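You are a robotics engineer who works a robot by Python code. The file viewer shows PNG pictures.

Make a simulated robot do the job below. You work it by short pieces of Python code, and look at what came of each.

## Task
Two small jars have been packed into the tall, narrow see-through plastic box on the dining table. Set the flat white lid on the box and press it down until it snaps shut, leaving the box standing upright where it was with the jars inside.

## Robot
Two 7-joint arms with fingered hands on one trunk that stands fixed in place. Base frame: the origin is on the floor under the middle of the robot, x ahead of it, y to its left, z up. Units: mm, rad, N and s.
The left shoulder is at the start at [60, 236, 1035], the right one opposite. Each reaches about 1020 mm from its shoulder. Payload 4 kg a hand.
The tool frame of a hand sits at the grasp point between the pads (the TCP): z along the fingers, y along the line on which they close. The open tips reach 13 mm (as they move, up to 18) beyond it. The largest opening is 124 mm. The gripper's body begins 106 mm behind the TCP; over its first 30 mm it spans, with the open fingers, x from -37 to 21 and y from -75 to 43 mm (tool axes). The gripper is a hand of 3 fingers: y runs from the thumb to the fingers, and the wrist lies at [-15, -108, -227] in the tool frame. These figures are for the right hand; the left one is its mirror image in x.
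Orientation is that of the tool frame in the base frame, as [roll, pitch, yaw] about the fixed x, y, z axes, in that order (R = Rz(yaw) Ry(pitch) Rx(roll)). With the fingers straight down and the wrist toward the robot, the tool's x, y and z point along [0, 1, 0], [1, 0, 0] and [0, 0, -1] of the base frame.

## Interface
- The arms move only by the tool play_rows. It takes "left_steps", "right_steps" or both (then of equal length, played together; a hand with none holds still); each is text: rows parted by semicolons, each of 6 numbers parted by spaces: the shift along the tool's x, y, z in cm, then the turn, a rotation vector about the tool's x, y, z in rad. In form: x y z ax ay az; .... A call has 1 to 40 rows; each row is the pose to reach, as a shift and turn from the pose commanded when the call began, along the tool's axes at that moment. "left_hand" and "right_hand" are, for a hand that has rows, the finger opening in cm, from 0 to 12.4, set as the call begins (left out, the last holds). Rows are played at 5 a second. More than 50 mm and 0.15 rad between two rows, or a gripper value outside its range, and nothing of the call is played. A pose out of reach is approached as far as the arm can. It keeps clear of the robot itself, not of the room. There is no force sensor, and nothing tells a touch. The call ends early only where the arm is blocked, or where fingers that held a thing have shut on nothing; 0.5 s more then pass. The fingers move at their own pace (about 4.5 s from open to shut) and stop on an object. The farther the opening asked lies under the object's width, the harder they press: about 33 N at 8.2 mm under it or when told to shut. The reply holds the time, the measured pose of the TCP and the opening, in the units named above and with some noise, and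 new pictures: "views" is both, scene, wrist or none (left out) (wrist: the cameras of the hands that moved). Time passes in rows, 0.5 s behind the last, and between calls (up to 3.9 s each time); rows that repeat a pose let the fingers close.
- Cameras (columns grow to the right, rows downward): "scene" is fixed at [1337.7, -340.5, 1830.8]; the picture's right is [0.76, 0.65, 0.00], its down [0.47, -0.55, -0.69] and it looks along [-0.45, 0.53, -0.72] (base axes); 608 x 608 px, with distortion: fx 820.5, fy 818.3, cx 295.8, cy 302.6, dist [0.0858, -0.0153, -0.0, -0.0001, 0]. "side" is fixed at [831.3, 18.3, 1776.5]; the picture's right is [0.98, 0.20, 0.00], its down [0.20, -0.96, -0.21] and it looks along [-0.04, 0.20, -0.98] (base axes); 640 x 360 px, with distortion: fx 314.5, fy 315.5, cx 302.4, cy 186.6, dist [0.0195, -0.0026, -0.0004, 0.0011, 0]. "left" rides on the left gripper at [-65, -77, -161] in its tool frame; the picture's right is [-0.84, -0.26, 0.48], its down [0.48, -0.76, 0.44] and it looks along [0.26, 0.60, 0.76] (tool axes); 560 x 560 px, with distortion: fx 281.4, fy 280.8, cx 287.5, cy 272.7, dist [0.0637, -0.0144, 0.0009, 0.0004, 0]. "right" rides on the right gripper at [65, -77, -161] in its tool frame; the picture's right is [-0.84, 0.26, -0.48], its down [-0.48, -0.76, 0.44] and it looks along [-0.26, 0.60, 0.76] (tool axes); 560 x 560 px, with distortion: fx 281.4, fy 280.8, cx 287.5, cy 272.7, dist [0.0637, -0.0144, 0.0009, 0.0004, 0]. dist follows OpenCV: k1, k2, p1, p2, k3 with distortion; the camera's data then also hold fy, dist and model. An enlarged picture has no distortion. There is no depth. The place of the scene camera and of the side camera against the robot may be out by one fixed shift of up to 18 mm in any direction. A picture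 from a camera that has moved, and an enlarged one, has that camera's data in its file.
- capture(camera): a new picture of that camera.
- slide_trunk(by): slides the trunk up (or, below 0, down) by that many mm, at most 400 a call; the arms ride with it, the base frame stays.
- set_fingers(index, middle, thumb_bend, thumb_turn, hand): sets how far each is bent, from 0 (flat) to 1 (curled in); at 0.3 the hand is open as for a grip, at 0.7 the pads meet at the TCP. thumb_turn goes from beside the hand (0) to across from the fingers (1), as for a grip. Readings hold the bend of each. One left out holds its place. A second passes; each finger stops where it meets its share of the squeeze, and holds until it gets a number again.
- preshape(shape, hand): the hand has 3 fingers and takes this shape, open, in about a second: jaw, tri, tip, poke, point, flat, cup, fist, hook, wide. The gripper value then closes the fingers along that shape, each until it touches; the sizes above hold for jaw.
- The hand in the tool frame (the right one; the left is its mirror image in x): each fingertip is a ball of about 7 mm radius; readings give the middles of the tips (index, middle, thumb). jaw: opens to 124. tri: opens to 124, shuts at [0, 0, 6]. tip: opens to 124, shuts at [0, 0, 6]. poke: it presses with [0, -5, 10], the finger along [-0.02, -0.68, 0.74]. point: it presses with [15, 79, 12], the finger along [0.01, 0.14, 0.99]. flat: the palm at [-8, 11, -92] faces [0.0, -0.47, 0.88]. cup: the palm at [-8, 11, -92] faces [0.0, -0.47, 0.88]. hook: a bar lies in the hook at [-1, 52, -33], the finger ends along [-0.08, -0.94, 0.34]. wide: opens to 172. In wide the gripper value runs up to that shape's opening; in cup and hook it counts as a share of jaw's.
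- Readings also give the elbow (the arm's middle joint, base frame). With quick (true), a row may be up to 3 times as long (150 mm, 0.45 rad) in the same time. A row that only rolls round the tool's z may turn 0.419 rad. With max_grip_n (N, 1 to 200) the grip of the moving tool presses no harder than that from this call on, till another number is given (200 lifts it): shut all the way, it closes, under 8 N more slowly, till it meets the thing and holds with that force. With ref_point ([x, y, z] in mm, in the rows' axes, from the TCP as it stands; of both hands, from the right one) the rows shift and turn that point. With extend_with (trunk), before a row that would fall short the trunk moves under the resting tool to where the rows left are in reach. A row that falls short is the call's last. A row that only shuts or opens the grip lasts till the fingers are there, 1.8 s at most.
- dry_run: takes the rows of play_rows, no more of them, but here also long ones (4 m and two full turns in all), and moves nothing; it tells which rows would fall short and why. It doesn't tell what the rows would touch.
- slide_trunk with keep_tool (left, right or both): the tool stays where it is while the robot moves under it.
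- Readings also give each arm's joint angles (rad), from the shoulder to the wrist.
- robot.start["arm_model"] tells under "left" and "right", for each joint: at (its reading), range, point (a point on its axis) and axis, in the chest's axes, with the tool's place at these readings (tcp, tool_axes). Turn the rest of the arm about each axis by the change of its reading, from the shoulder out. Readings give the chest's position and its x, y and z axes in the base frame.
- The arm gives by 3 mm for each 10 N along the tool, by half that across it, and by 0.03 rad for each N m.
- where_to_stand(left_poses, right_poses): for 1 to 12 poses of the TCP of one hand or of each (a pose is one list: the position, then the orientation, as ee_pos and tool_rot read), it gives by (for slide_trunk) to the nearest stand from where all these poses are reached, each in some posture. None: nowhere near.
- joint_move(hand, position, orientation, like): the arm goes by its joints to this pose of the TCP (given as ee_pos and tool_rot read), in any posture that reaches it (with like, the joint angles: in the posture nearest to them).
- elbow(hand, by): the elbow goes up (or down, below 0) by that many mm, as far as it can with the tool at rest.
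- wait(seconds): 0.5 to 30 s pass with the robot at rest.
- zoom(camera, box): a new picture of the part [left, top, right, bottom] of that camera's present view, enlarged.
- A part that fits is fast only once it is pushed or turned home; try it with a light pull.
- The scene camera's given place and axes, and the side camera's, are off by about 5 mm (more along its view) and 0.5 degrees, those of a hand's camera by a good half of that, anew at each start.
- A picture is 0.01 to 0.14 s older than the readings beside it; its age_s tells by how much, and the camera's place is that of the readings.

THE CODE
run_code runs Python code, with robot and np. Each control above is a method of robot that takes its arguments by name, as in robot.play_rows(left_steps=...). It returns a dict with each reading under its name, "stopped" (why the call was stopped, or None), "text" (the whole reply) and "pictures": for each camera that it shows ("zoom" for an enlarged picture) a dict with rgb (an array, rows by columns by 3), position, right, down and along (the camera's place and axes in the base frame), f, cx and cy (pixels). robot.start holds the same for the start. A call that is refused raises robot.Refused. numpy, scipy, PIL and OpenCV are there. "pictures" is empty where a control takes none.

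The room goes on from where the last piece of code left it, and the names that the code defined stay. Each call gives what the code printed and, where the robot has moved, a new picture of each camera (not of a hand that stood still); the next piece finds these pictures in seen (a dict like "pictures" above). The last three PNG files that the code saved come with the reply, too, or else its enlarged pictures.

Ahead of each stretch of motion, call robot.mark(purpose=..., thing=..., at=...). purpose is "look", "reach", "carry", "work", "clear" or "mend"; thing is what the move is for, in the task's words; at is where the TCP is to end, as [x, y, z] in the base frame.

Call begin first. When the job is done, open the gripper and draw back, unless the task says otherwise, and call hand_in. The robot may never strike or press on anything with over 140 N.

Request:
begin()

```text
The code runs in /workdir/runs/start0.
time: 0.0
left_ee_pos: [554.1, 372.3, 1138.4]
left_tool_rot: [-3.139, 0.001, 1.57]
left_gripper_width: 123.5
left_shape: jaw
left_bend: [0.3, 0.3, 0.3, 0.98]
left_fingertips: [[-7.3, 69.2, 4.8], [8.6, 68.1, 4.9], [-0.2, -69.5, 1.8]]
left_joint angles: [0.066, -0.061, -0.009, 1.833, -0.358, 0.712, 0.0]
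left_elbow: [74.5, 375.9, 1408.4]
right_ee_pos: [684.2, -165.1, 1122.3]
right_tool_rot: [-3.138, 0.0, 1.57]
right_gripper_width: 123.6
right_shape: jaw
right_bend: [0.3, 0.3, 0.3, 0.98]
right_fingertips: [[7.9, 68.6, 4.7], [-9.1, 69.2, 4.7], [0.0, -69.7, 1.9]]
right_joint angles: [-0.382, 0.354, -0.11, 1.545, -0.616, 0.764, 0.52]
right_elbow: [222.8, -304.3, 1394.2]
trunk travel left (down, up): [-398.0, 192.0]
chest position: [2.3, 0.3, 1033.6]
chest axes: [[1.0, 0.0002, -0.0016], [-0.0002, 1.0, -0.0004], [0.0016, 0.0004, 1.0]]
at 0 s; pictures: scene, right, left, side
```

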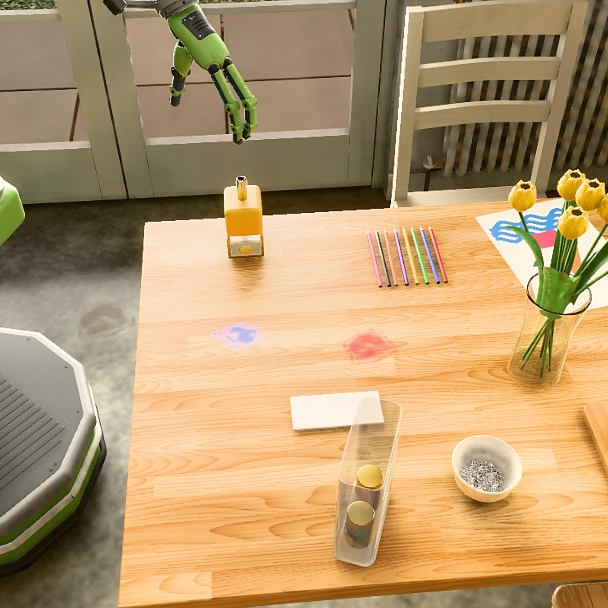

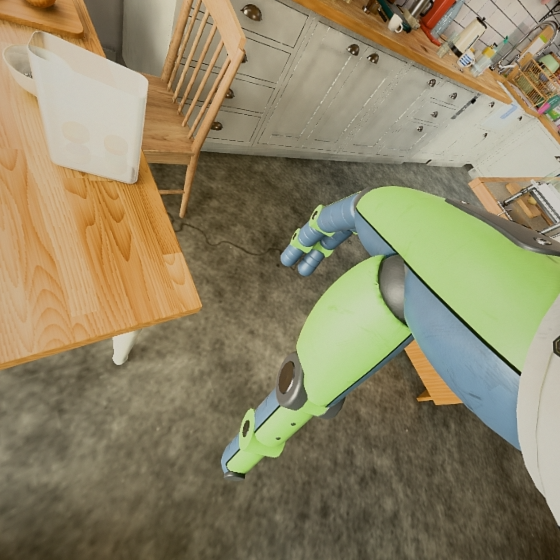

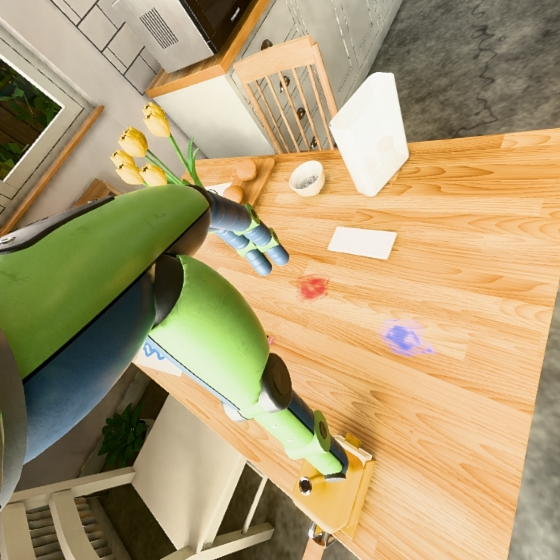

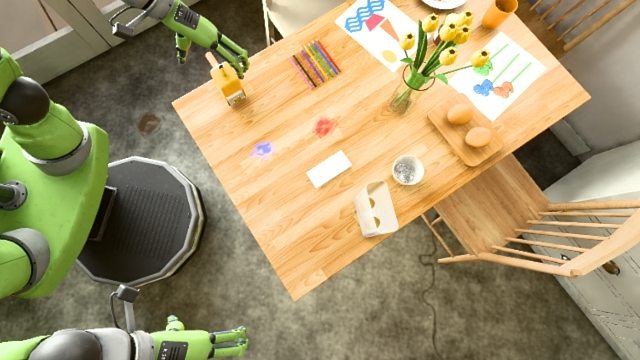

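```python
from PIL import Image
import json
print(robot.start.keys())
print(robot.start['arm_model'])
for k,p in robot.start['pictures'].items():
    print(k,{a:(b if a!='rgb' else b.shape) for a,b in p.items()})
z1=robot.zoom(camera='scene',box=[260,370,460,580])
z2=robot.zoom(camera='side',box=[295,135,415,250])
print({a:(b if a!='rgb' else b.shape) for a,b in z1['pictures']['zoom'].items()})
print({a:(b if a!='rgb' else b.shape) for a,b in z2['pictures']['zoom'].items()})
```

```text
dict_keys(['stopped', 'text', 'time', 'left_ee_pos', 'left_tool_rot', 'left_gripper_width', 'left_shape', 'left_bend', 'left_fingertips', 'left_joint angles', 'left_elbow', 'right_ee_pos', 'right_tool_rot', 'right_gripper_width', 'right_shape', 'right_bend', 'right_fingertips', 'right_joint angles', 'right_elbow', 'trunk travel left (down, up)', 'chest position', 'chest axes', 'pictures', 'arm_model'])
{'left': {'at': [0.06562, -0.06126, -0.00838, 1.83172, -0.35814, 0.71175, 0.00035], 'range': [[-2.25147, 2.25147], [-1.46608, 2.05949], [-2.56563, 2.56563], [0.03491, 2.56563], [-2.86234, 2.86234], [-2.00713, 2.00713], [-3.00197, 3.00197]], 'point': [[58.6, 176.2, -161.2], [58.3, 235.2, 0.5], [50.9, 275.5, 112.5], [72.5, 373.1, 375.2], [196.4, 386.9, 386.2], [443.4, 386.8, 333.3], [485.7, 386.9, 277.5]], 'axis': [[-0.0015, 0.3425, 0.9395], [-0.065, 0.9375, -0.3419], [0.0626, -0.3381, -0.939], [-0.0733, 0.9368, -0.3422], [-0.9778, 0.0, 0.2095], [0.0002, 1.0, 0.0006], [-0.6036, -0.0004, 0.7973]], 'slides': [False, False, False, False, False, False, False], 'tcp': [551.5, 371.8, 106.8], 'tool_axes': [[-0.0001, 1.0, 0.0004], [1.0, 0.0001, 0.0022], [0.0022, 0.0004, -1.0]]}, 'right': {'at': [-0.38293, 0.35378, -0.11013, 1.54409, -0.61662, 0.76463, 0.51993], 'range': [[-2.25147, 2.25147], [-1.46608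, 2.05949], [-2.56563, 2.56563], [0.03491, 2.56563], [-2.86234, 2.86234], [-2.00713, 2.00713], [-3.00197, 3.00197]], 'point': [[58.6, -176.9, -161.3], [58.3, -236.0, 0.3], [96.5, -259.9, 110.7], [221.1, -302.0, 359.1], [341.4, -269.3, 370.4], [572.4, -182.3, 316.7], [614.7, -182.3, 260.9]], 'axis': [[0.0015, 0.3433, -0.9392], [-0.3742, 0.8712, 0.3178], [0.3199, -0.2004, 0.926], [-0.2763, 0.9152, 0.2935], [0.9145, 0.3442, -0.2126], [-0.3963, 0.8679, -0.2995], [0.6036, 0.0005, -0.7973]], 'slides': [False, False, False, False, False, False, False], 'tcp': [680.5, -167.1, 90.3], 'tool_axes': [[-0.0003, 1.0, 0.0004], [1.0, 0.0003, 0.0022], [0.0022, 0.0004, -1.0]]}}
scene {'position': array([1337.7, -340.5, 1830.8]), 'right': array([0.7607, 0.6491, 0.    ]), 'down': array([ 0.4673, -0.5477, -0.6941]), 'along': array([-0.4505,  0.528 , -0.7199]), 'f': 820.5, 'cx': 295.8, 'cy': 302.6, 'fy': 818.3, 'dist': array([ 0.0858, -0.0153, -0.    , -0.0001,  0.    ]), 'model': 'radial', 'age_s': 0.054, 'rgb': (608, 608, 3)}
right {'position': array([ 609. , -102.5, 1284.3]), 'right': array([ 0.2583, -0.8369,  0.4827]), 'down': array([-0.7603, -0.4844, -0.4329]), 'along': array([ 0.596 , -0.2551, -0.7613]), 'f': 281.4, 'cx': 287.5, 'cy': 272.7, 'fy': 280.8, 'dist': array([ 0.0637, -0.0144,  0.0009,  0.0004,  0.    ]), 'model': 'radial', 'age_s': 0.025, 'rgb': (560, 560, 3)}
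left {'position': array([ 478.5,  307.8, 1299.8]), 'right': array([-0.2563, -0.8373, -0.483 ]), 'down': array([-0.7609,  0.483 , -0.4334]), 'along': array([ 0.5962,  0.2564, -0.7608]), 'f': 281.4, 'cx': 287.5, 'cy': 272.7, 'fy': 280.8, 'dist': array([ 0.0637, -0.0144,  0.0009,  0.0004,  0.    ]), 'model': 'radial', 'age_s': 0.025, 'rgb': (560, 560, 3)}
side {'position': array([ 831.3,   18.3, 1776.5]), 'right': array([0.9792, 0.203 , 0.    ]), 'down': array([ 0.1987, -0.9582, -0.206 ]), 'along': array([-0.0418,  0.2017, -0.9786]), 'f': 314.5, 'cx': 302.4, 'cy': 186.6, 'fy': 315.5, 'dist': array([ 0.0195, -0.0026, -0.0004,  0.0011,  0.    ]), 'model': 'radial', 'age_s': 0.08, 'rgb': (360, 640, 3)}
{'position': array([1337.7, -340.5, 1830.8]), 'right': array([0.7607, 0.6491, 0.    ]), 'down': array([ 0.4673, -0.5477, -0.6941]), 'along': array([-0.4505,  0.528 , -0.7199]), 'f': 2396.4, 'cx': 117.3, 'cy': -196.8, 'age_s': 0.054, 'rgb': (608, 608, 3)}
{'position': array([ 831.3,   18.3, 1776.5]), 'right': array([0.9792, 0.203 , 0.    ]), 'down': array([ 0.1987, -0.9582, -0.206 ]), 'along': array([-0.0418,  0.2017, -0.9786]), 'f': 983.8, 'cx': 156.0, 'cy': 160.6, 'age_s': 0.08, 'rgb': (358, 640, 3)}
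at 0 s; pictures: 002_zoom.png, 003_zoom.png
```

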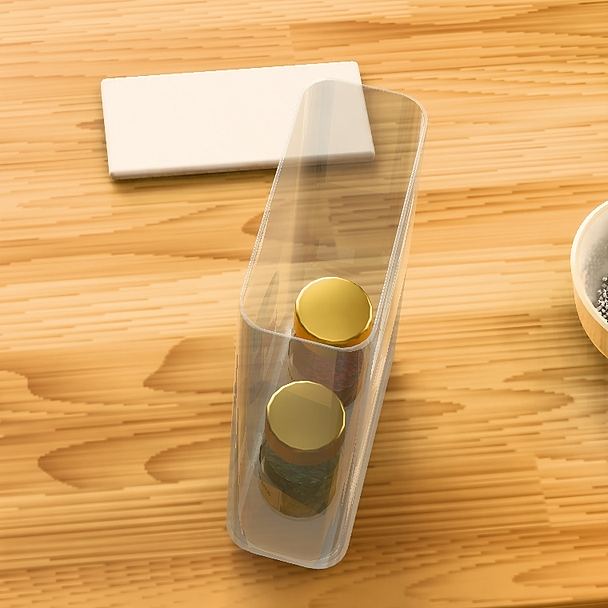

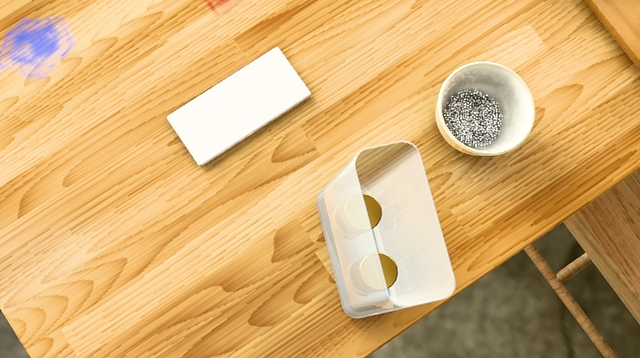

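```python
Z={}
def zm(name,cam,box,save=True):
    r=robot.zoom(camera=cam,box=box)
    p=r['pictures']['zoom']; Z[name]=p
    if save: Image.fromarray(p['rgb']).save(name+'.png')
    print(name,p['rgb'].shape,p['f'],p['cx'],p['cy'])
    return p
zm('sc_lid','scene',[280,360,400,470]);
zm('sd_lid','side',[298,145,362,192]);
zm('l_lid','left',[315,200,410,290]);
```

```text
sc_lid (608, 608, 3) 4163.4 80.0 -266.2
sd_lid (358, 640, 3) 2405.4 109.1 316.9
l_lid (560, 560, 3) 1681.2 -163.4 444.9
at 0 s; pictures: sc_lid.png, sd_lid.png, l_lid.png
```

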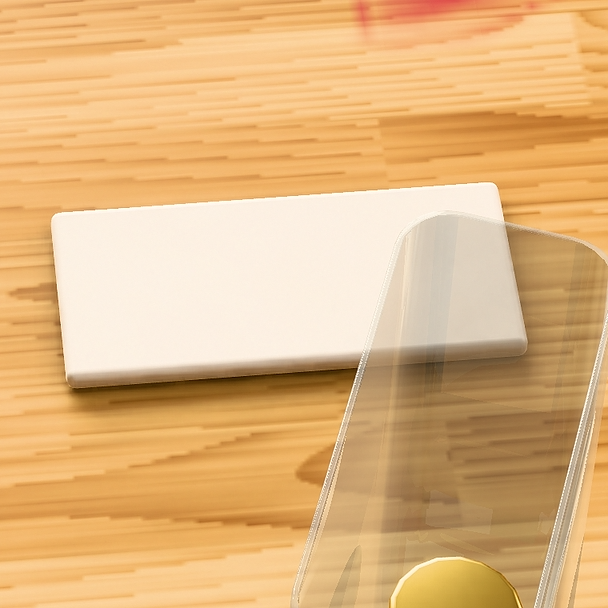

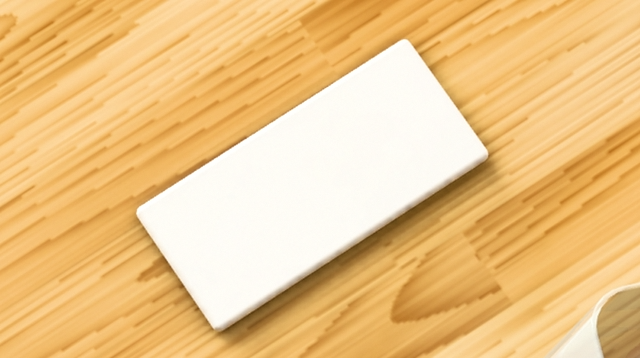

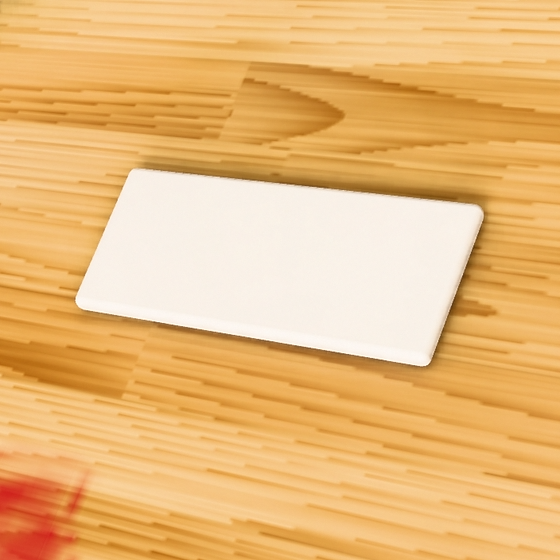

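```python
zm('l_box','left',[300,62,440,202]);
zm('r_box','right',[5,20,175,190]);
zm('sd_box','side',[340,175,412,243]);
```

```text
l_box (560, 560, 3) 1146.9 -49.4 840.2
r_box (560, 560, 3) 963.5 926.4 831.6
sd_box (358, 640, 3) 1662.7 -68.0 61.2
at 0 s; pictures: l_box.png, r_box.png, sd_box.png
```

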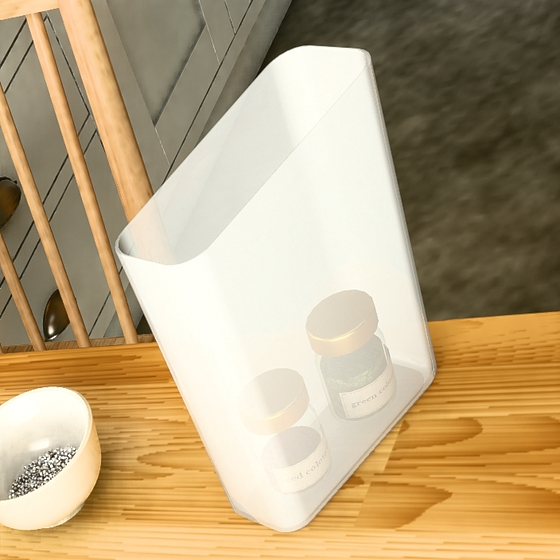

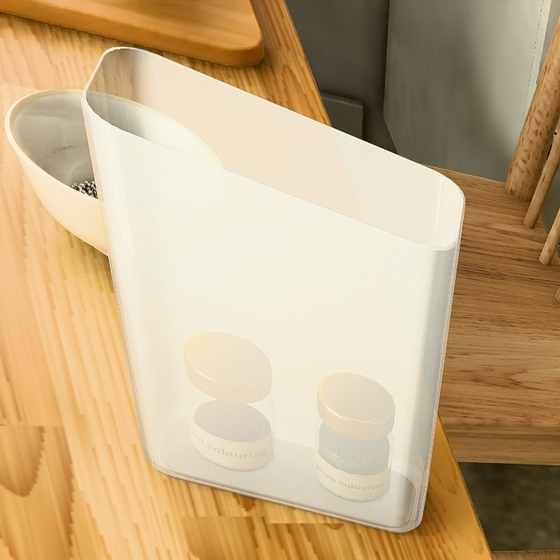

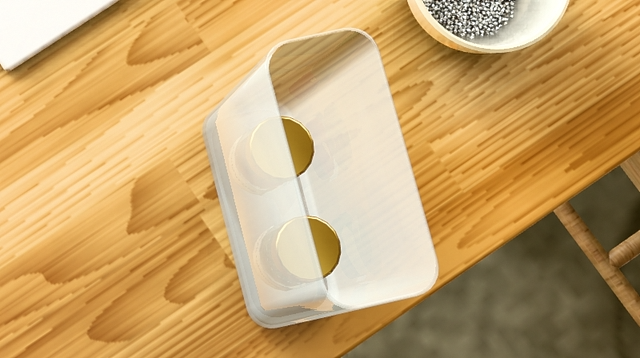

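```python
import cv2
from scipy.spatial.transform import Rotation as Rot
from scipy.optimize import least_squares
def ray(p,u,v):
    fx=p['f']; fy=p.get('fy',fx)
    if 'dist' in p:
        K=np.array([[fx,0,p['cx']],[0,fy,p['cy']],[0,0,1.]])
        x,y=cv2.undistortPoints(np.array([[[u,v]]],float),K,np.array(p['dist'],float))[0,0]
    else:
        x=(u-p['cx'])/fx; y=(v-p['cy'])/fy
    d=x*np.array(p['right'])+y*np.array(p['down'])+np.array(p['along'])
    return np.array(p['position'],float),d/np.linalg.norm(d)
def proj(p,X):
    X=np.atleast_2d(X)-np.array(p['position'])
    R=np.array([p['right'],p['down'],p['along']])
    c=X@R.T
    fx=p['f']; fy=p.get('fy',fx)
    if 'dist' in p:
        K=np.array([[fx,0,p['cx']],[0,fy,p['cy']],[0,0,1.]])
        return cv2.projectPoints(c.reshape(-1,1,3),np.zeros(3),np.zeros(3),K,np.array(p['dist'],float))[0].reshape(-1,2)
    return np.c_[c[:,0]/c[:,2]*fx+p['cx'],c[:,1]/c[:,2]*fy+p['cy']]
def tri(obs):
    A=np.zeros((3,3));b=np.zeros(3);rs=[]
    for p,u,v in obs:
        o,d=ray(p,u,v);M=np.eye(3)-np.outer(d,d);A+=M;b+=M@o;rs.append((o,M))
    X=np.linalg.solve(A,b)
    return X,[round(float(np.linalg.norm(M@(X-o))),1) for o,M in rs]
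def onz(p,u,v,z):
    o,d=ray(p,u,v);return o+d*(z-o[2])/d[2]
np.set_printoptions(precision=1,suppress=True)
sc=[(51,212),(498,181),(527,340),(66,374)]
sd=[(134,208),(408,37),(489,152),(216,329)]
ll=[(75,295),(133,167),(485,204),(430,355)]
lm=[ll[3],ll[0],ll[1],ll[2]]
for a,b,c in zip(sc,sd,lm):
    print(tri([(Z['sc_lid'],*a),(Z['sd_lid'],*b)]),tri([(Z['sc_lid'],*a),(Z['l_lid'],*c)]),tri([(Z['sd_lid'],*b),(Z['l_lid'],*c)]))
```

```text
(array([789.3, 284.1, 742.6]), [2.5, 2.5]) (array([801.2, 271.2, 765.5]), [2.0, 2.0]) (array([789.5, 271.2, 783.4]), [0.4, 0.4])
(array([894.2, 386.2, 746. ]), [2.9, 2.9]) (array([903.3, 373.3, 766.4]), [1.9, 1.9]) (array([890.3, 370.4, 781.6]), [0.6, 0.6])
(array([939. , 340.8, 746.2]), [3.0, 3.0]) (array([946.9, 329.4, 765.6]), [2.0, 2.0]) (array([933.8, 327.6, 779.2]), [0.4, 0.4])
(array([835.6, 237.3, 744.8]), [2.6, 2.6]) (array([845.7, 227.1, 765.4]), [1.6, 1.6]) (array([834.2, 227.9, 780.4]), [0.3, 0.3])
at 0 s; pictures: none, as the robot has not moved
```

```python
T={'scene':[],'side':[],'left':[],'right':[]}
def tiles(cam,boxes):
    for b in boxes:
        T[cam].append(robot.zoom(camera=cam,box=b)['pictures']['zoom'])
tiles('scene',[[110,200,370,460],[348,200,608,460],[110,348,370,608],[348,348,608,608]])
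tiles('side',[[160,60,400,195],[200,170,440,305],[300,90,540,225]])
tiles('left',[[270,120,440,290],[390,120,560,290],[270,250,440,420],[390,250,560,420],[370,380,550,560]])
tiles('right',[[0,30,170,200],[0,160,210,370]])
X0,Y1,RES=450,750,1.0
W,H=800,900
def ortho(ps,z,corr=None):
    xs=X0+np.arange(W)*RES; ys=Y1-np.arange(H)*RES
    G=np.stack(list(np.meshgrid(xs,ys))+[np.full((H,W),z)],-1).reshape(-1,3)
    out=np.zeros((H,W,3),np.uint8); m=np.zeros((H,W),bool)
    for p in ps:
        q=corr(p) if corr else p
        uv=proj(q,G).reshape(H,W,2).astype(np.float32)
        h,w=p['rgb'].shape[:2]
        front=(((G-q['position'])@np.array(q['along']))>0).reshape(H,W)
        ok=(uv[...,0]>1)&(uv[...,0]<w-2)&(uv[...,1]>1)&(uv[...,1]<h-2)&~m&front
        im=cv2.remap(p['rgb'],uv[...,0],uv[...,1],cv2.INTER_LINEAR)
        out[ok]=im[ok]; m|=ok
    return out,m
O={c:ortho(T[c],760) for c in T}
Image.fromarray(np.vstack([np.hstack([O['scene'][0],O['side'][0]]),np.hstack([O['left'][0],O['right'][0]])])).save('ortho.png')
```

```text
at 0 s; pictures: ortho.png
```

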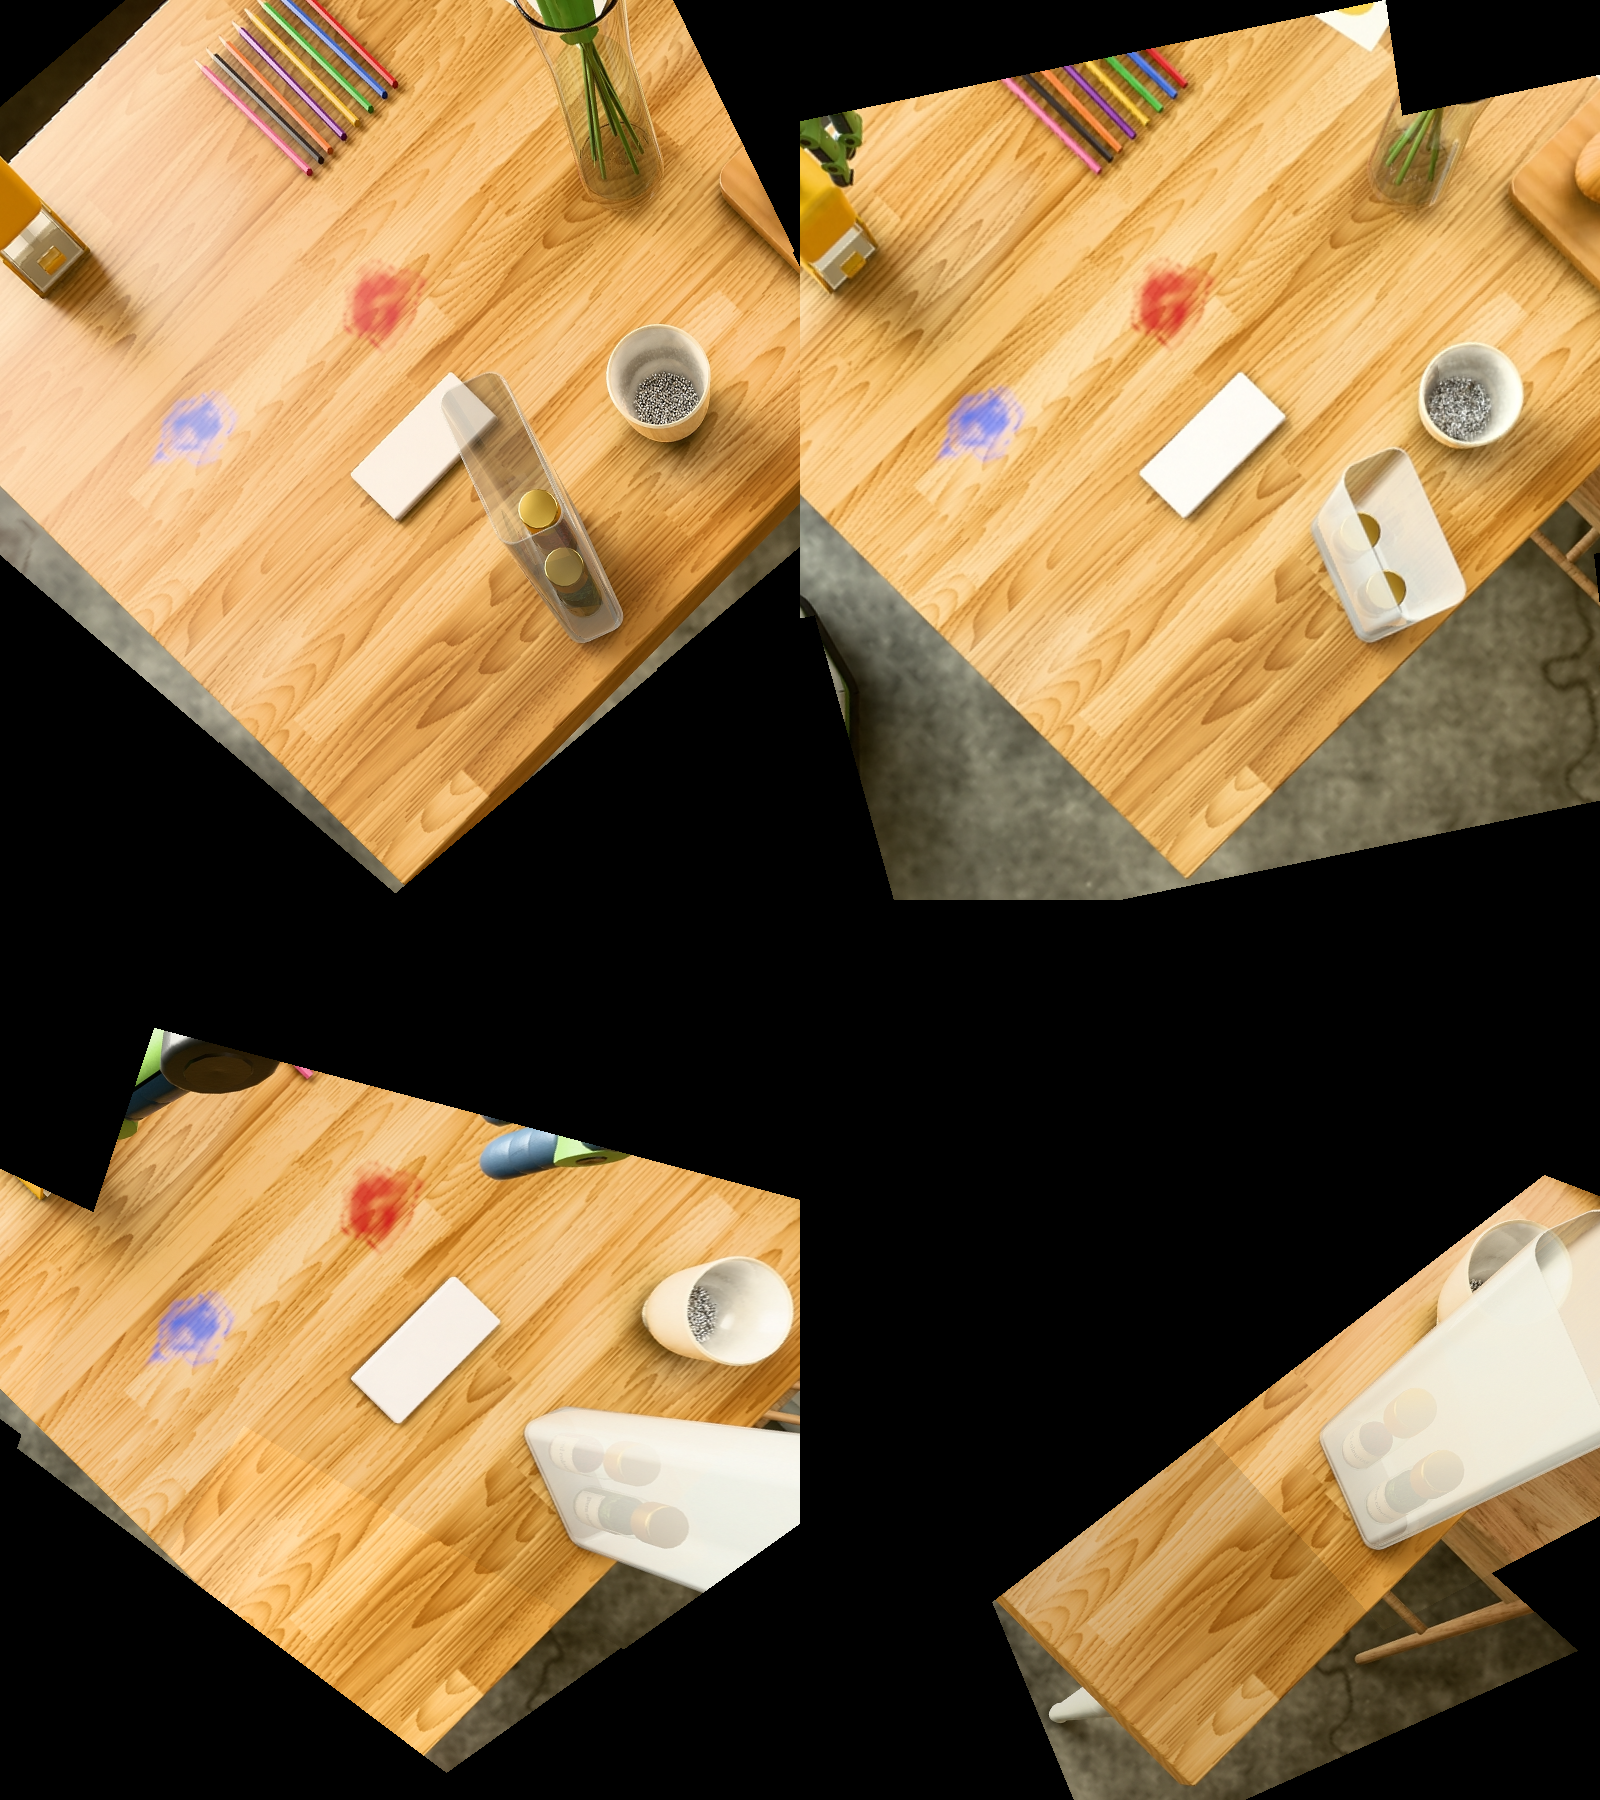

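```python
def prep(im):
    g=im[...,1].astype(np.float32)*0.5+im[...,2].astype(np.float32)*0.5
    return cv2.GaussianBlur(g,(0,0),1.0)-cv2.GaussianBlur(g,(0,0),8)
def woodmask(im,m):
    h=cv2.cvtColor(im,cv2.COLOR_RGB2HSV)
    return m&(h[...,0]>9)&(h[...,0]<24)&(h[...,1]>62)&(h[...,2]>140)
def match(Oa,Ob,hp=22,sr=24,step=30,thr=0.7):
    ga,gb=prep(Oa[0]),prep(Ob[0]);ma,mb=woodmask(*Oa),woodmask(*Ob);out=[]
    Hh,Ww=ga.shape
    for v in range(hp+sr,Hh-hp-sr,step):
        for u in range(hp+sr,Ww-hp-sr,step):
            if ma[v-hp:v+hp+1,u-hp:u+hp+1].mean()<0.98: continue
            t=ga[v-hp:v+hp+1,u-hp:u+hp+1];s=gb[v-hp-sr:v+hp+sr+1,u-hp-sr:u+hp+sr+1]
            r=cv2.matchTemplate(s,t,cv2.TM_CCOEFF_NORMED)
            _,mx,_,(i,j)=cv2.minMaxLoc(r)
            if mx<thr or i in(0,2*sr) or j in(0,2*sr): continue
            ub,vb=u+i-sr,v+j-sr
            if mb[vb-hp:vb+hp+1,ub-hp:ub+hp+1].mean()<0.98: continue
            n=r[j-1:j+2,i-1:i+2]
            g=np.array([n[1,2]-n[1,0],n[2,1]-n[0,1]])/2
            Hs=np.array([[n[1,2]+n[1,0]-2*n[1,1],(n[2,2]+n[0,0]-n[0,2]-n[2,0])/4],[0,n[2,1]+n[0,1]-2*n[1,1]]]);Hs[1,0]=Hs[0,1]
            if np.linalg.eigvalsh(Hs).max()>-0.004: continue
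            d=-np.linalg.solve(Hs,g)
            if abs(d).max()>1.2: continue
            out.append((u,v,ub+d[0],vb+d[1],mx))
    return np.array(out)
M={}
for a,b in [('scene','side'),('scene','left'),('scene','right'),('side','left'),('side','right'),('left','right')]:
    M[a,b]=match(O[a],O[b]); m=M[a,b]
    print(a,b,len(m),np.median(m[:,2:4]-m[:,:2],0),np.std(m[:,2:4]-m[:,:2],0))
def Rm(rpy): return Rot.from_euler('xyz',rpy).as_matrix()
st=robot.start
tipsW={h:np.array(st[h+'_ee_pos'])+np.array(st[h+'_fingertips'])@Rm(st[h+'_tool_rot']).T for h in('left','right')}
def overlay(p,pts,name,r=None,lines=None,scale=1):
    im=cv2.resize(p['rgb'].copy(),None,fx=scale,fy=scale,interpolation=cv2.INTER_CUBIC)
    f=lambda uv:((uv+0.5)*scale-0.5)
    if pts is not None:
      for X in np.atleast_2d(pts):
        uv=f(proj(p,X)[0]); d=(X-p['position'])@np.array(p['along'])
        rr=3 if r is None else r*p['f']/d*scale
        cv2.circle(im,(int(uv[0]*16),int(uv[1]*16)),int(rr*16),(255,0,0),1,cv2.LINE_AA,4)
    for i,L in enumerate(lines or []):
        uv=f(proj(p,L)); cv2.polylines(im,[(uv*16).astype(np.int32)],True,[(255,0,0),(0,0,255),(0,160,0),(255,0,255)][i%4],1,cv2.LINE_AA,4)
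    if name: Image.fromarray(im).save(name+'.png')
    return im
p=zm('sc_lh','scene',[160,50,270,160],False);overlay(p,tipsW['left'],'o1',7)
p=zm('sd_lh','side',[165,30,261,84],False);overlay(p,tipsW['left'],'o2',7)
p=zm('sd_rh','side',[160,305,256,359],False);overlay(p,tipsW['right'],'o3',7);
```

```text
scene side 284 [-13.3  -3.4] [1.9 2.1]
scene left 206 [-3.9 -0. ] [1.9 2.5]
scene right 57 [-7.7  4.9] [0.8 1. ]
side left 215 [10.   3.9] [1.7 1.6]
side right 60 [7.2 8.9] [0.9 0.9]
left right 57 [-3.6  5.2] [0.8 0.7]
sc_lh (608, 608, 3) 4555.0 749.9 1396.2
sd_lh (358, 640, 3) 2102.3 915.2 1038.3
sd_rh (358, 640, 3) 2105.6 949.6 -786.7
at 0 s; pictures: o1.png, o2.png, o3.png
```

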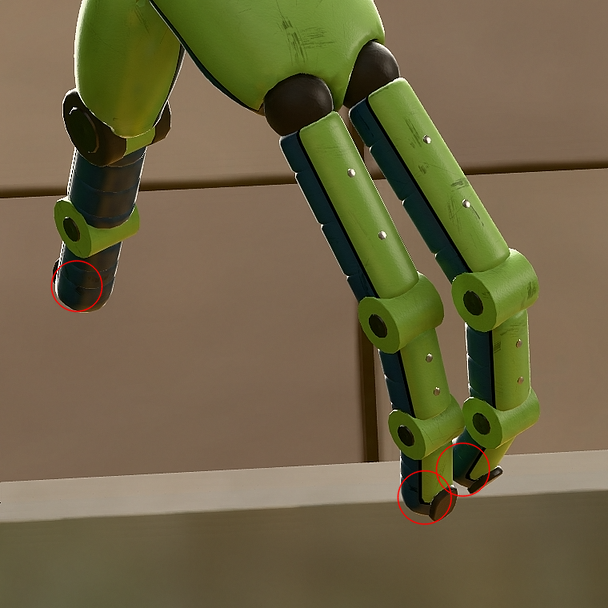

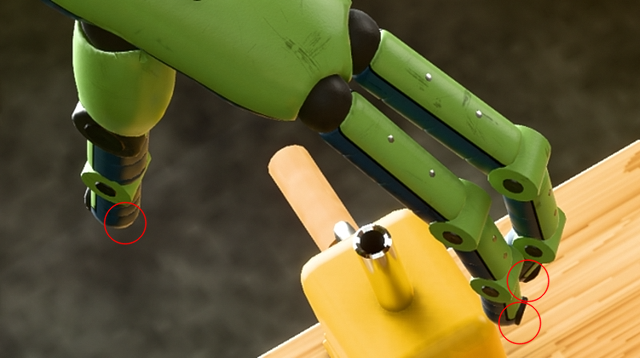

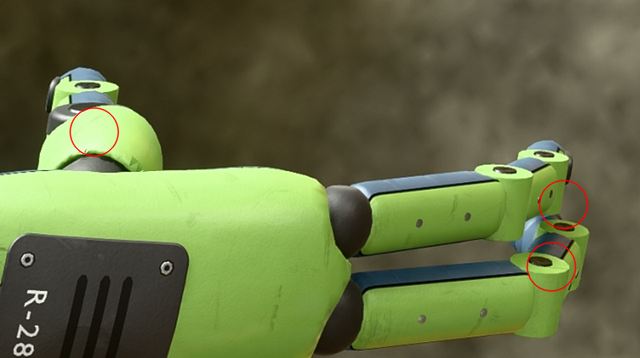

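```python
cams=['scene','side','left','right']
P0={c:{k:v for k,v in robot.start['pictures'][c].items() if k not in('dist','fy')} for c in cams}
def corrected(p,x):
    # x: shift (3) and rotation (3) in the camera's own axes
    R=np.array([p['right'],p['down'],p['along']]).T
    U,_,Vt=np.linalg.svd(R);R=U@Vt
    q=dict(p); q['position']=np.array(p['position'])+R@x[:3]
    R2=R@Rot.from_rotvec(x[3:6]).as_matrix()
    q['right'],q['down'],q['along']=R2.T
    return q
def rays(p,uv):
    d=np.c_[(uv[:,0]-p['cx'])/p['f'],(uv[:,1]-p['cy'])/p['f'],np.ones(len(uv))]@np.array([p['right'],p['down'],p['along']])
    return d
def onzs(p,uv,z):
    d=rays(p,uv);return p['position']+d*((z-p['position'][2])/d[:,2])[:,None]
def o2w(uv,z=760): return np.c_[X0+uv[:,0]*RES,Y1-uv[:,1]*RES,np.full(len(uv),z)]
OBS=[(a,P0[a],proj(P0[a],o2w(m[:,:2])),b,P0[b],proj(P0[b],o2w(m[:,2:4]))) for (a,b),m in M.items()]
TIP=[('scene',Z['sc_lh'],tipsW['left'][2],(84,286)),('scene',Z['sc_lh'],tipsW['left'][0],(426,492)),('scene',Z['sc_lh'],tipsW['left'][1],(468,466)),
('side',Z['sd_lh'],tipsW['left'][2],(114,207)),('side',Z['sd_lh'],tipsW['left'][0],(504,305)),
('side',Z['sd_rh'],tipsW['right'][2],(83,90)),('side',Z['sd_rh'],tipsW['right'][0],(548,163))]
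def res(x):
    C={c:x[6*i:6*i+6] for i,c in enumerate(cams)};z=x[24];r=[]
    for a,pa,ua,b,pb,ub in OBS:
        r.append(((onzs(corrected(pa,C[a]),ua,z)-onzs(corrected(pb,C[b]),ub,z))[:,:2]/0.5).ravel())
    for c,p,X,uv in TIP:
        q=corrected(p,C[c]);d=(X-q['position'])@q['along']
        r.append((proj(q,X)[0]-uv)*d/p['f']/1.2)
    for c in cams:
        s=(10,0.009) if c in('scene','side') else (2.5,0.005)
        r.append(C[c][:3]/s[0]);r.append(C[c][3:]/s[1])
    return np.concatenate(r)
x0=np.zeros(25);x0[24]=760
S=least_squares(res,x0,loss='soft_l1',x_scale=[1,1,1,.002,.002,.002]*4+[1])
np.set_printoptions(precision=4,suppress=True)
print(S.x[:24].reshape(4,6),S.x[24]);r=res(S.x);print(np.median(abs(r[:-38]))*0.5,r[-38:-24]*1.2)
print(np.sqrt(np.diag(np.linalg.inv(S.jac.T@S.jac))))
CC={c:S.x[6*i:6*i+6] for i,c in enumerate(cams)};ZT=S.x[24]
np.set_printoptions(precision=1,suppress=True)
for a,b,c in zip(sc,sd,lm):
    print(tri([(corrected(Z['sc_lid'],CC['scene']),*a),(corrected(Z['sd_lid'],CC['side']),*b),(corrected(Z['l_lid'],CC['left']),*c)]))
```

```text
[[-5.6009  0.8704  5.037   0.0008  0.0002  0.0085]
 [ 2.2996  9.2182 -2.2594  0.0001  0.0045  0.001 ]
 [ 0.8253 -4.0063 -2.1824 -0.0006  0.0036  0.0053]
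 [ 0.2615 -0.9987 -5.9712  0.001   0.0049  0.0015]] 762.3321838598174
0.14949082814502646 [-0.0957  0.4622  2.5313  1.1669  1.5143  0.5899 -1.7738 -3.1378 -0.3021
 -2.5235 -1.2604  2.7416 -0.1165  2.14  ]
[2.4382 1.3945 4.7102 0.0004 0.0015 0.0015 1.0653 1.4536 2.5704 0.0008
 0.0008 0.002  0.9411 2.7552 0.8749 0.0011 0.001  0.0016 1.6319 1.666
 1.0311 0.0016 0.0017 0.0018 3.9345]
(array([798.1, 266.4, 770.4]), [0.7, 0.8, 1.2])
(array([900.2, 366.9, 770.8]), [0.5, 0.3, 0.8])
(array([943.5, 323. , 769.8]), [0.6, 0.4, 0.9])
(array([842.4, 222. , 770. ]), [0.5, 0.4, 0.7])
at 0 s; pictures: none, as the robot has not moved
```

```python
zm('sc_rim','scene',[320,390,422,492]);
zm('sd_rim','side',[356,178,410,238]);
zm('r_rim','right',[20,5,155,120]);
```

```text
sc_rim (608, 608, 3) 4902.5 -144.2 -521.9
sd_rim (358, 640, 3) 1885.4 -161.9 51.4
r_rim (560, 560, 3) 1228.7 1112.4 1157.8
at 0 s; pictures: sc_rim.png, sd_rim.png, r_rim.png
```

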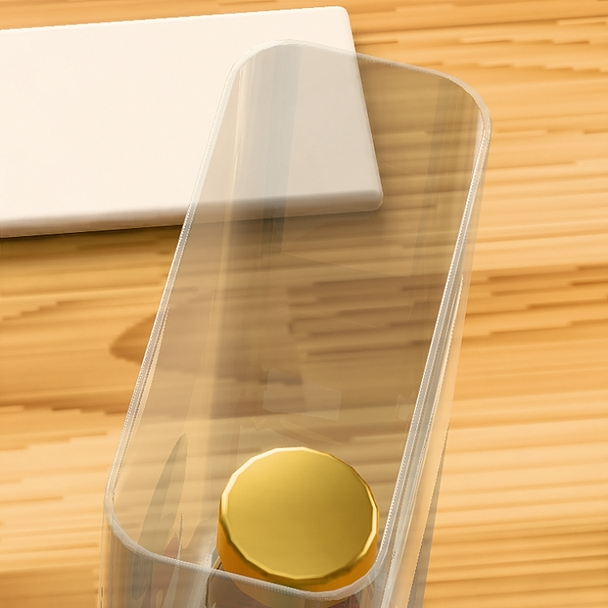

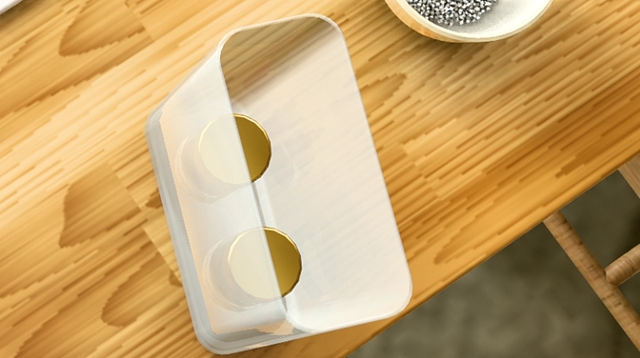

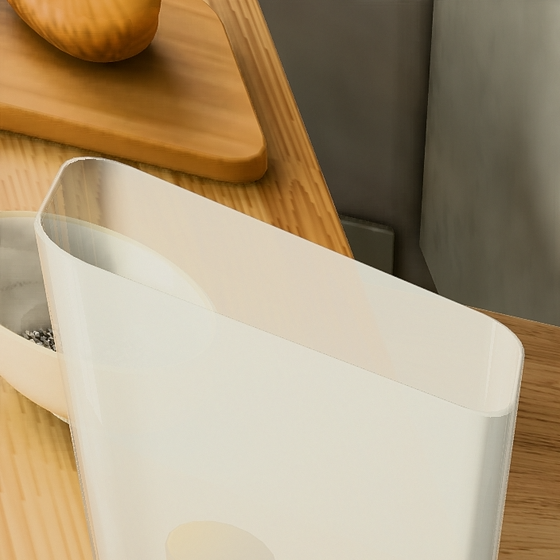

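```python
zm('l_rim','left',[322,62,402,142]);
zm('sc_base','scene',[310,480,412,582]);
p=Z['sc_lid'];Image.fromarray(p['rgb'][300:430,30:200]).resize((1020,780),Image.BICUBIC).save('c.png')
```

```text
l_rim (560, 560, 3) 2003.4 -238.1 1467.8
sc_base (608, 608, 3) 4914.3 -84.3 -1056.7
at 0 s; pictures: l_rim.png, sc_base.png, c.png
```

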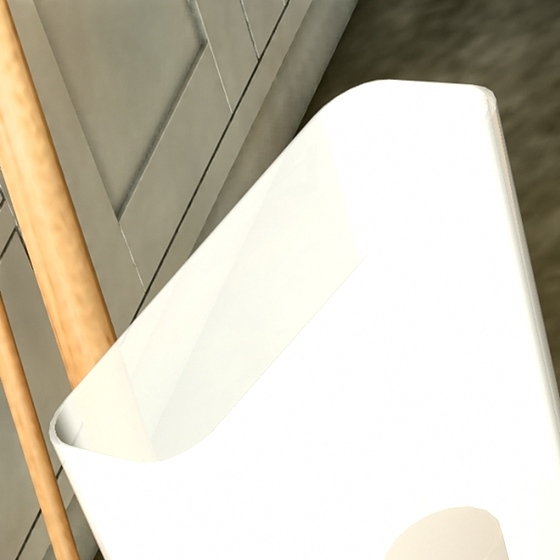

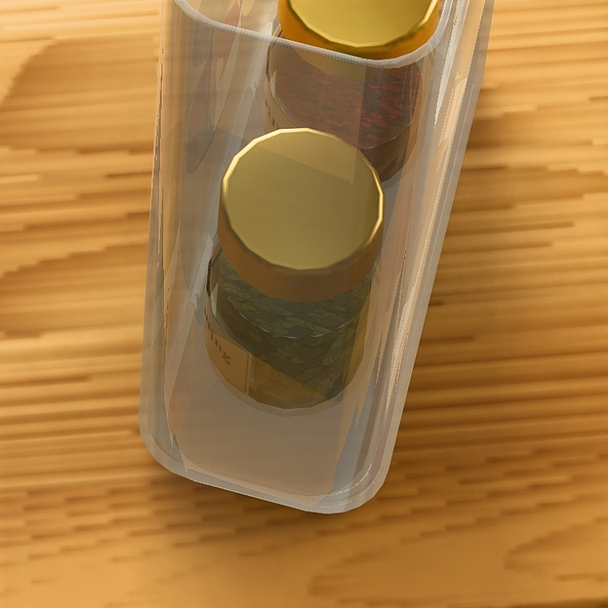

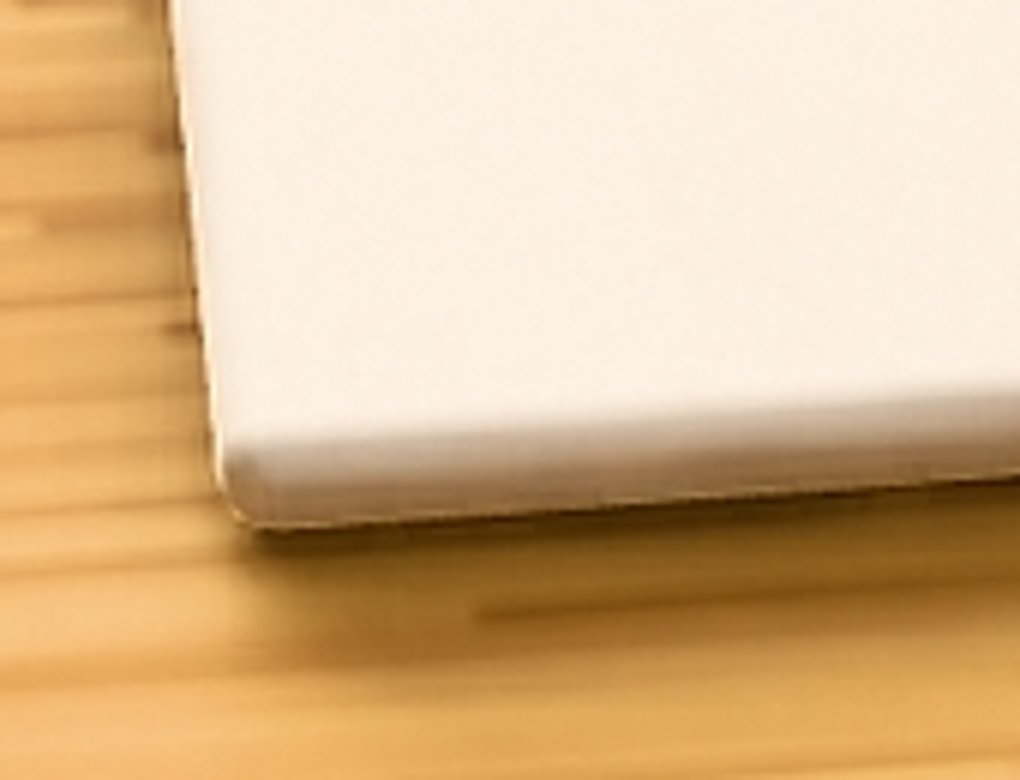

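```python
def rr_sd(P,cx,cy,th,L,Wd,r):
    d=P[:,:2]-[cx,cy];a=d@[np.cos(th),np.sin(th)];b=d@[-np.sin(th),np.cos(th)]
    q=np.c_[abs(a)-L/2+r,abs(b)-Wd/2+r]
    return np.linalg.norm(np.maximum(q,0),axis=1)+np.minimum(q.max(1),0)-r
def rr_pts(cx,cy,th,L,Wd,r,z):
    o=[]
    for k,(sa,sb) in enumerate([(1,1),(-1,1),(-1,-1),(1,-1)]):
        for t in np.linspace(k*np.pi/2,(k+1)*np.pi/2,8):
            a=sa*(L/2-r)+r*np.cos(t);b=sb*(Wd/2-r)+r*np.sin(t)
            o.append([cx+a*np.cos(th)-b*np.sin(th),cy+a*np.sin(th)+b*np.cos(th),z])
    return np.array(o)
RIM={('sc_rim','scene'):[(228,78),(189,210),(152,335),(122,435),(107,490),(120,543),(160,565),(215,578),(300,599),(375,577),(394,520),(422,400),(456,270),(480,175),(491,125),(460,80),(410,64),(360,52),(290,40)],
('sd_rim','side'):[(218,55),(232,31),(270,21),(310,13),(340,30),(356,80),(378,160),(400,235),(412,290),(400,313),(360,324),(320,332),(270,250),(250,180),(232,115)],
('r_rim','right'):[(37,216),(62,168),(85,156),(120,163),(200,196),(300,237),(400,278),(480,311),(515,335),(524,355),(518,400),(495,416),(400,384),(300,346),(200,307),(100,269)],
('l_rim','left'):[(50,430),(70,392),(120,338),(200,250),(300,138),(340,95),(380,80),(440,82),(480,86),(150,462),(100,455),(240,398),(330,295)]}
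def rimres(x):
    return np.concatenate([rr_sd(onzs(corrected(Z[n],CC[c]),np.array(uv,float),x[6]),*x[:6]) for (n,c),uv in RIM.items()])
SR=least_squares(rimres,[1020,170,2.0,140,60,12,950],loss='soft_l1')
BOX=SR.x;print(np.round(BOX,3).tolist(),np.degrees(BOX[2]),rimres(BOX))
base=rr_pts(*BOX[:6],ZT)
ims=[overlay(corrected(Z[n],CC[c]),None,None,lines=[rr_pts(*BOX),base]) for n,c in [('l_box','left'),('r_box','right')]]
Image.fromarray(np.hstack(ims)).save('o1.png')
ims=[overlay(corrected(Z[n],CC[c]),None,None,lines=[rr_pts(*BOX),base]) for n,c in [('sc_rim','scene'),('sc_base','scene')]]
Image.fromarray(np.hstack(ims)).save('o2.png')
# lid silhouettes
from scipy.spatial import ConvexHull
def lid_contour(p,seed,sth=55):
    h=cv2.cvtColor(p['rgb'],cv2.COLOR_RGB2HSV);m=((h[...,1]<sth)&(h[...,2]>120)).astype(np.uint8)
    n,l=cv2.connectedComponents(m);m=(l==l[seed[1],seed[0]]).astype(np.uint8)
    c=max(cv2.findContours(m,cv2.RETR_EXTERNAL,cv2.CHAIN_APPROX_NONE)[0],key=len)[:,0].astype(float)
    return c
sph=np.array([[np.cos(a)*np.cos(b),np.sin(a)*np.cos(b),np.sin(b)] for a in np.linspace(0,np.pi/2,4) for b in np.linspace(0,np.pi/2,5)])
def slab(L,Wd,t,r):
    # origin at the middle of the top face
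    o=[(np.array([L/2-r,Wd/2-r,t/2-r])+r*sph)*[a,b,c] for a in(1,-1) for b in(1,-1) for c in(1,-1)]
    return np.vstack(o)-[0,0,t/2]
def hull_sd(uvm,uv):
    E=ConvexHull(uvm).equations
    return (uv@E[:,:2].T+E[:,2]).max(1)
LID={('l_lid','left'):lid_contour(Z['l_lid'],(280,260),70)[::12],('sd_lid','side'):lid_contour(Z['sd_lid'],(310,190),75)[::12],
('sc_lid','scene'):np.array([(54,260),(59,310),(65,370),(100,386),(150,382.5),(195,379),(300,371),(450,361),(500,357),(523,320),(502,215),(450,184),(300,194),(150,204.5),(80,209.5)])}
def lidW(x): return slab(x[4],x[5],x[6],2.2)@Rot.from_euler('z',x[3]).as_matrix().T+x[:3]
def lidres(x): return np.concatenate([hull_sd(proj(corrected(Z[n],CC[c]),lidW(x)),uv) for (n,c),uv in LID.items()])
SL=least_squares(lidres,[871,294,772,0.78,143,62,6],loss='soft_l1');LD=SL.x
print(np.round(LD,3).tolist(),np.degrees(LD[3]),np.std(lidres(LD)))
```

```text
[1018.342, 168.948, 1.985, 137.216, 57.429, 14.368, 960.232] 113.7241212432359 [ 0.8  0.6  0.5  0.5  0.3  0.5  0.1 -0.1 -0.1  0.2  0.2 -0.2  0.   0.1
  0.2  0.3  0.6  0.8  0.4 -0.2 -0.3 -0.3 -0.2 -0.3  0.2  0.2  0.7  0.4
  0.8  0.5  0.2 -1.2 -0.5 -0.1  0.  -0.   0.3 -0.3 -0.2  0.2  0.6  0.9
 -0.4 -0.3  0.4  0.5  0.1  0.2 -0.2 -0.1 -0.1  0.2 -0.6 -1.5 -2.  -0.8
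 -0.8 -0.4 -0.5 -1.5 -0.3 -0.6 -0.8]
[871.15, 295.252, 769.739, 0.785, 142.678, 63.788, 7.848] 44.94973160114391 0.5076282942221593
at 0 s; pictures: o1.png, o2.png
```

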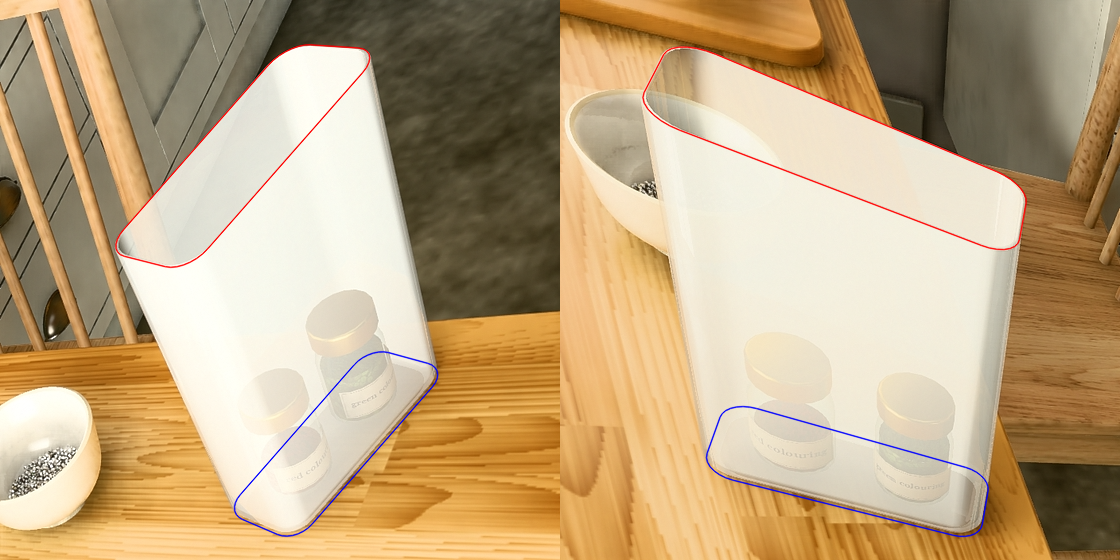

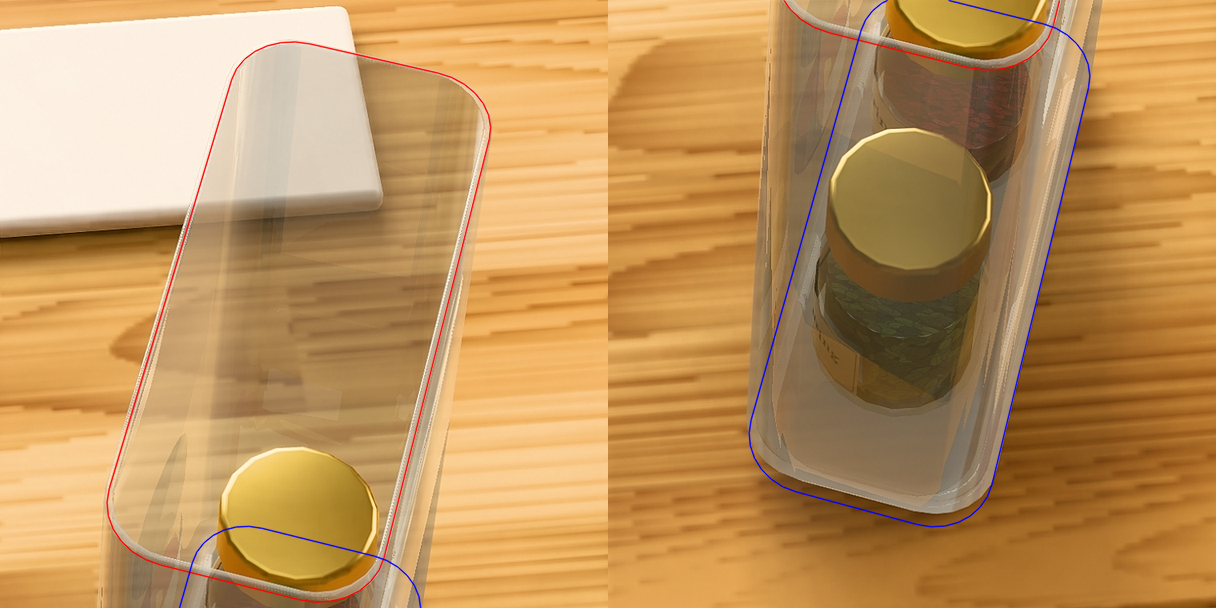

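```python
def Rtool(yaw,lean=0,side=0):
    # yaw: heading of the tool's y (deg); lean: fingers swing forward; side: wrist swings to the tool's +x
    R0=np.array([[0,1,0],[1,0,0],[0,0,-1.]]).T
    return Rot.from_euler('z',yaw,degrees=True).as_matrix()@Rot.from_euler('x',-side,degrees=True).as_matrix()@Rot.from_euler('y',-lean,degrees=True).as_matrix()@R0
def pose(p,R): return list(map(float,p))+list(map(float,Rot.from_matrix(R).as_euler('xyz')))
WR=np.array([15,-108,-227.])
for yaw,lean,side in [(23.7,0,0),(23.7,15,0),(23.7,25,0),(23.7,30,0),(23.7,35,0),(23.7,40,0),(23.7,0,45),(23.7,0,70),(23.7,15,30),(-66.3,0,-45),(0,30,0),(0,25,0)]:
    R=Rtool(yaw,lean,side);p=np.array([1018,169,978.]);w=p+R@WR
    r=robot.where_to_stand(left_poses=[pose(p,R)])
    print(yaw,lean,side,w,round(np.hypot(w[0]-60,w[1]-236)),r['text'][:200])
r=robot.where_to_stand(left_poses=[pose([871,295,780],Rtool(-45))]);print(r)
```

```text
23.7 0 0 [ 913.1  139.3 1205. ] 859 by: None
23.7 15 0 [ 862.7  117.2 1169.3] 811 by: None
23.7 25 0 [ 834.5  104.8 1138.1] 786 by: None
23.7 30 0 [ 822.4   99.5 1120.6] 775 by: None
23.7 35 0 [ 811.7   94.8 1102. ] 765 by: None
23.7 40 0 [ 802.6   90.8 1082.5] 757 by: None
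23.7 0 45 [ 850.3  282.3 1127.9] 792 by: None
23.7 0 70 [ 831.3  325.6 1041.5] 776 by: None
23.7 15 30 [ 825.   202.9 1136.2] 766 by: None
-66.3 0 -45 [ 837.3  207.6 1149.1] 778 by: None
0 30 0 [ 811.   184.  1120.6] 753 by: None
0 25 0 [ 824.2  184.  1138.1] 766 by: None
{'stopped': None, 'text': 'by: None', 'by': None, 'pictures': {}}
at 0 s; pictures: scene, side
```

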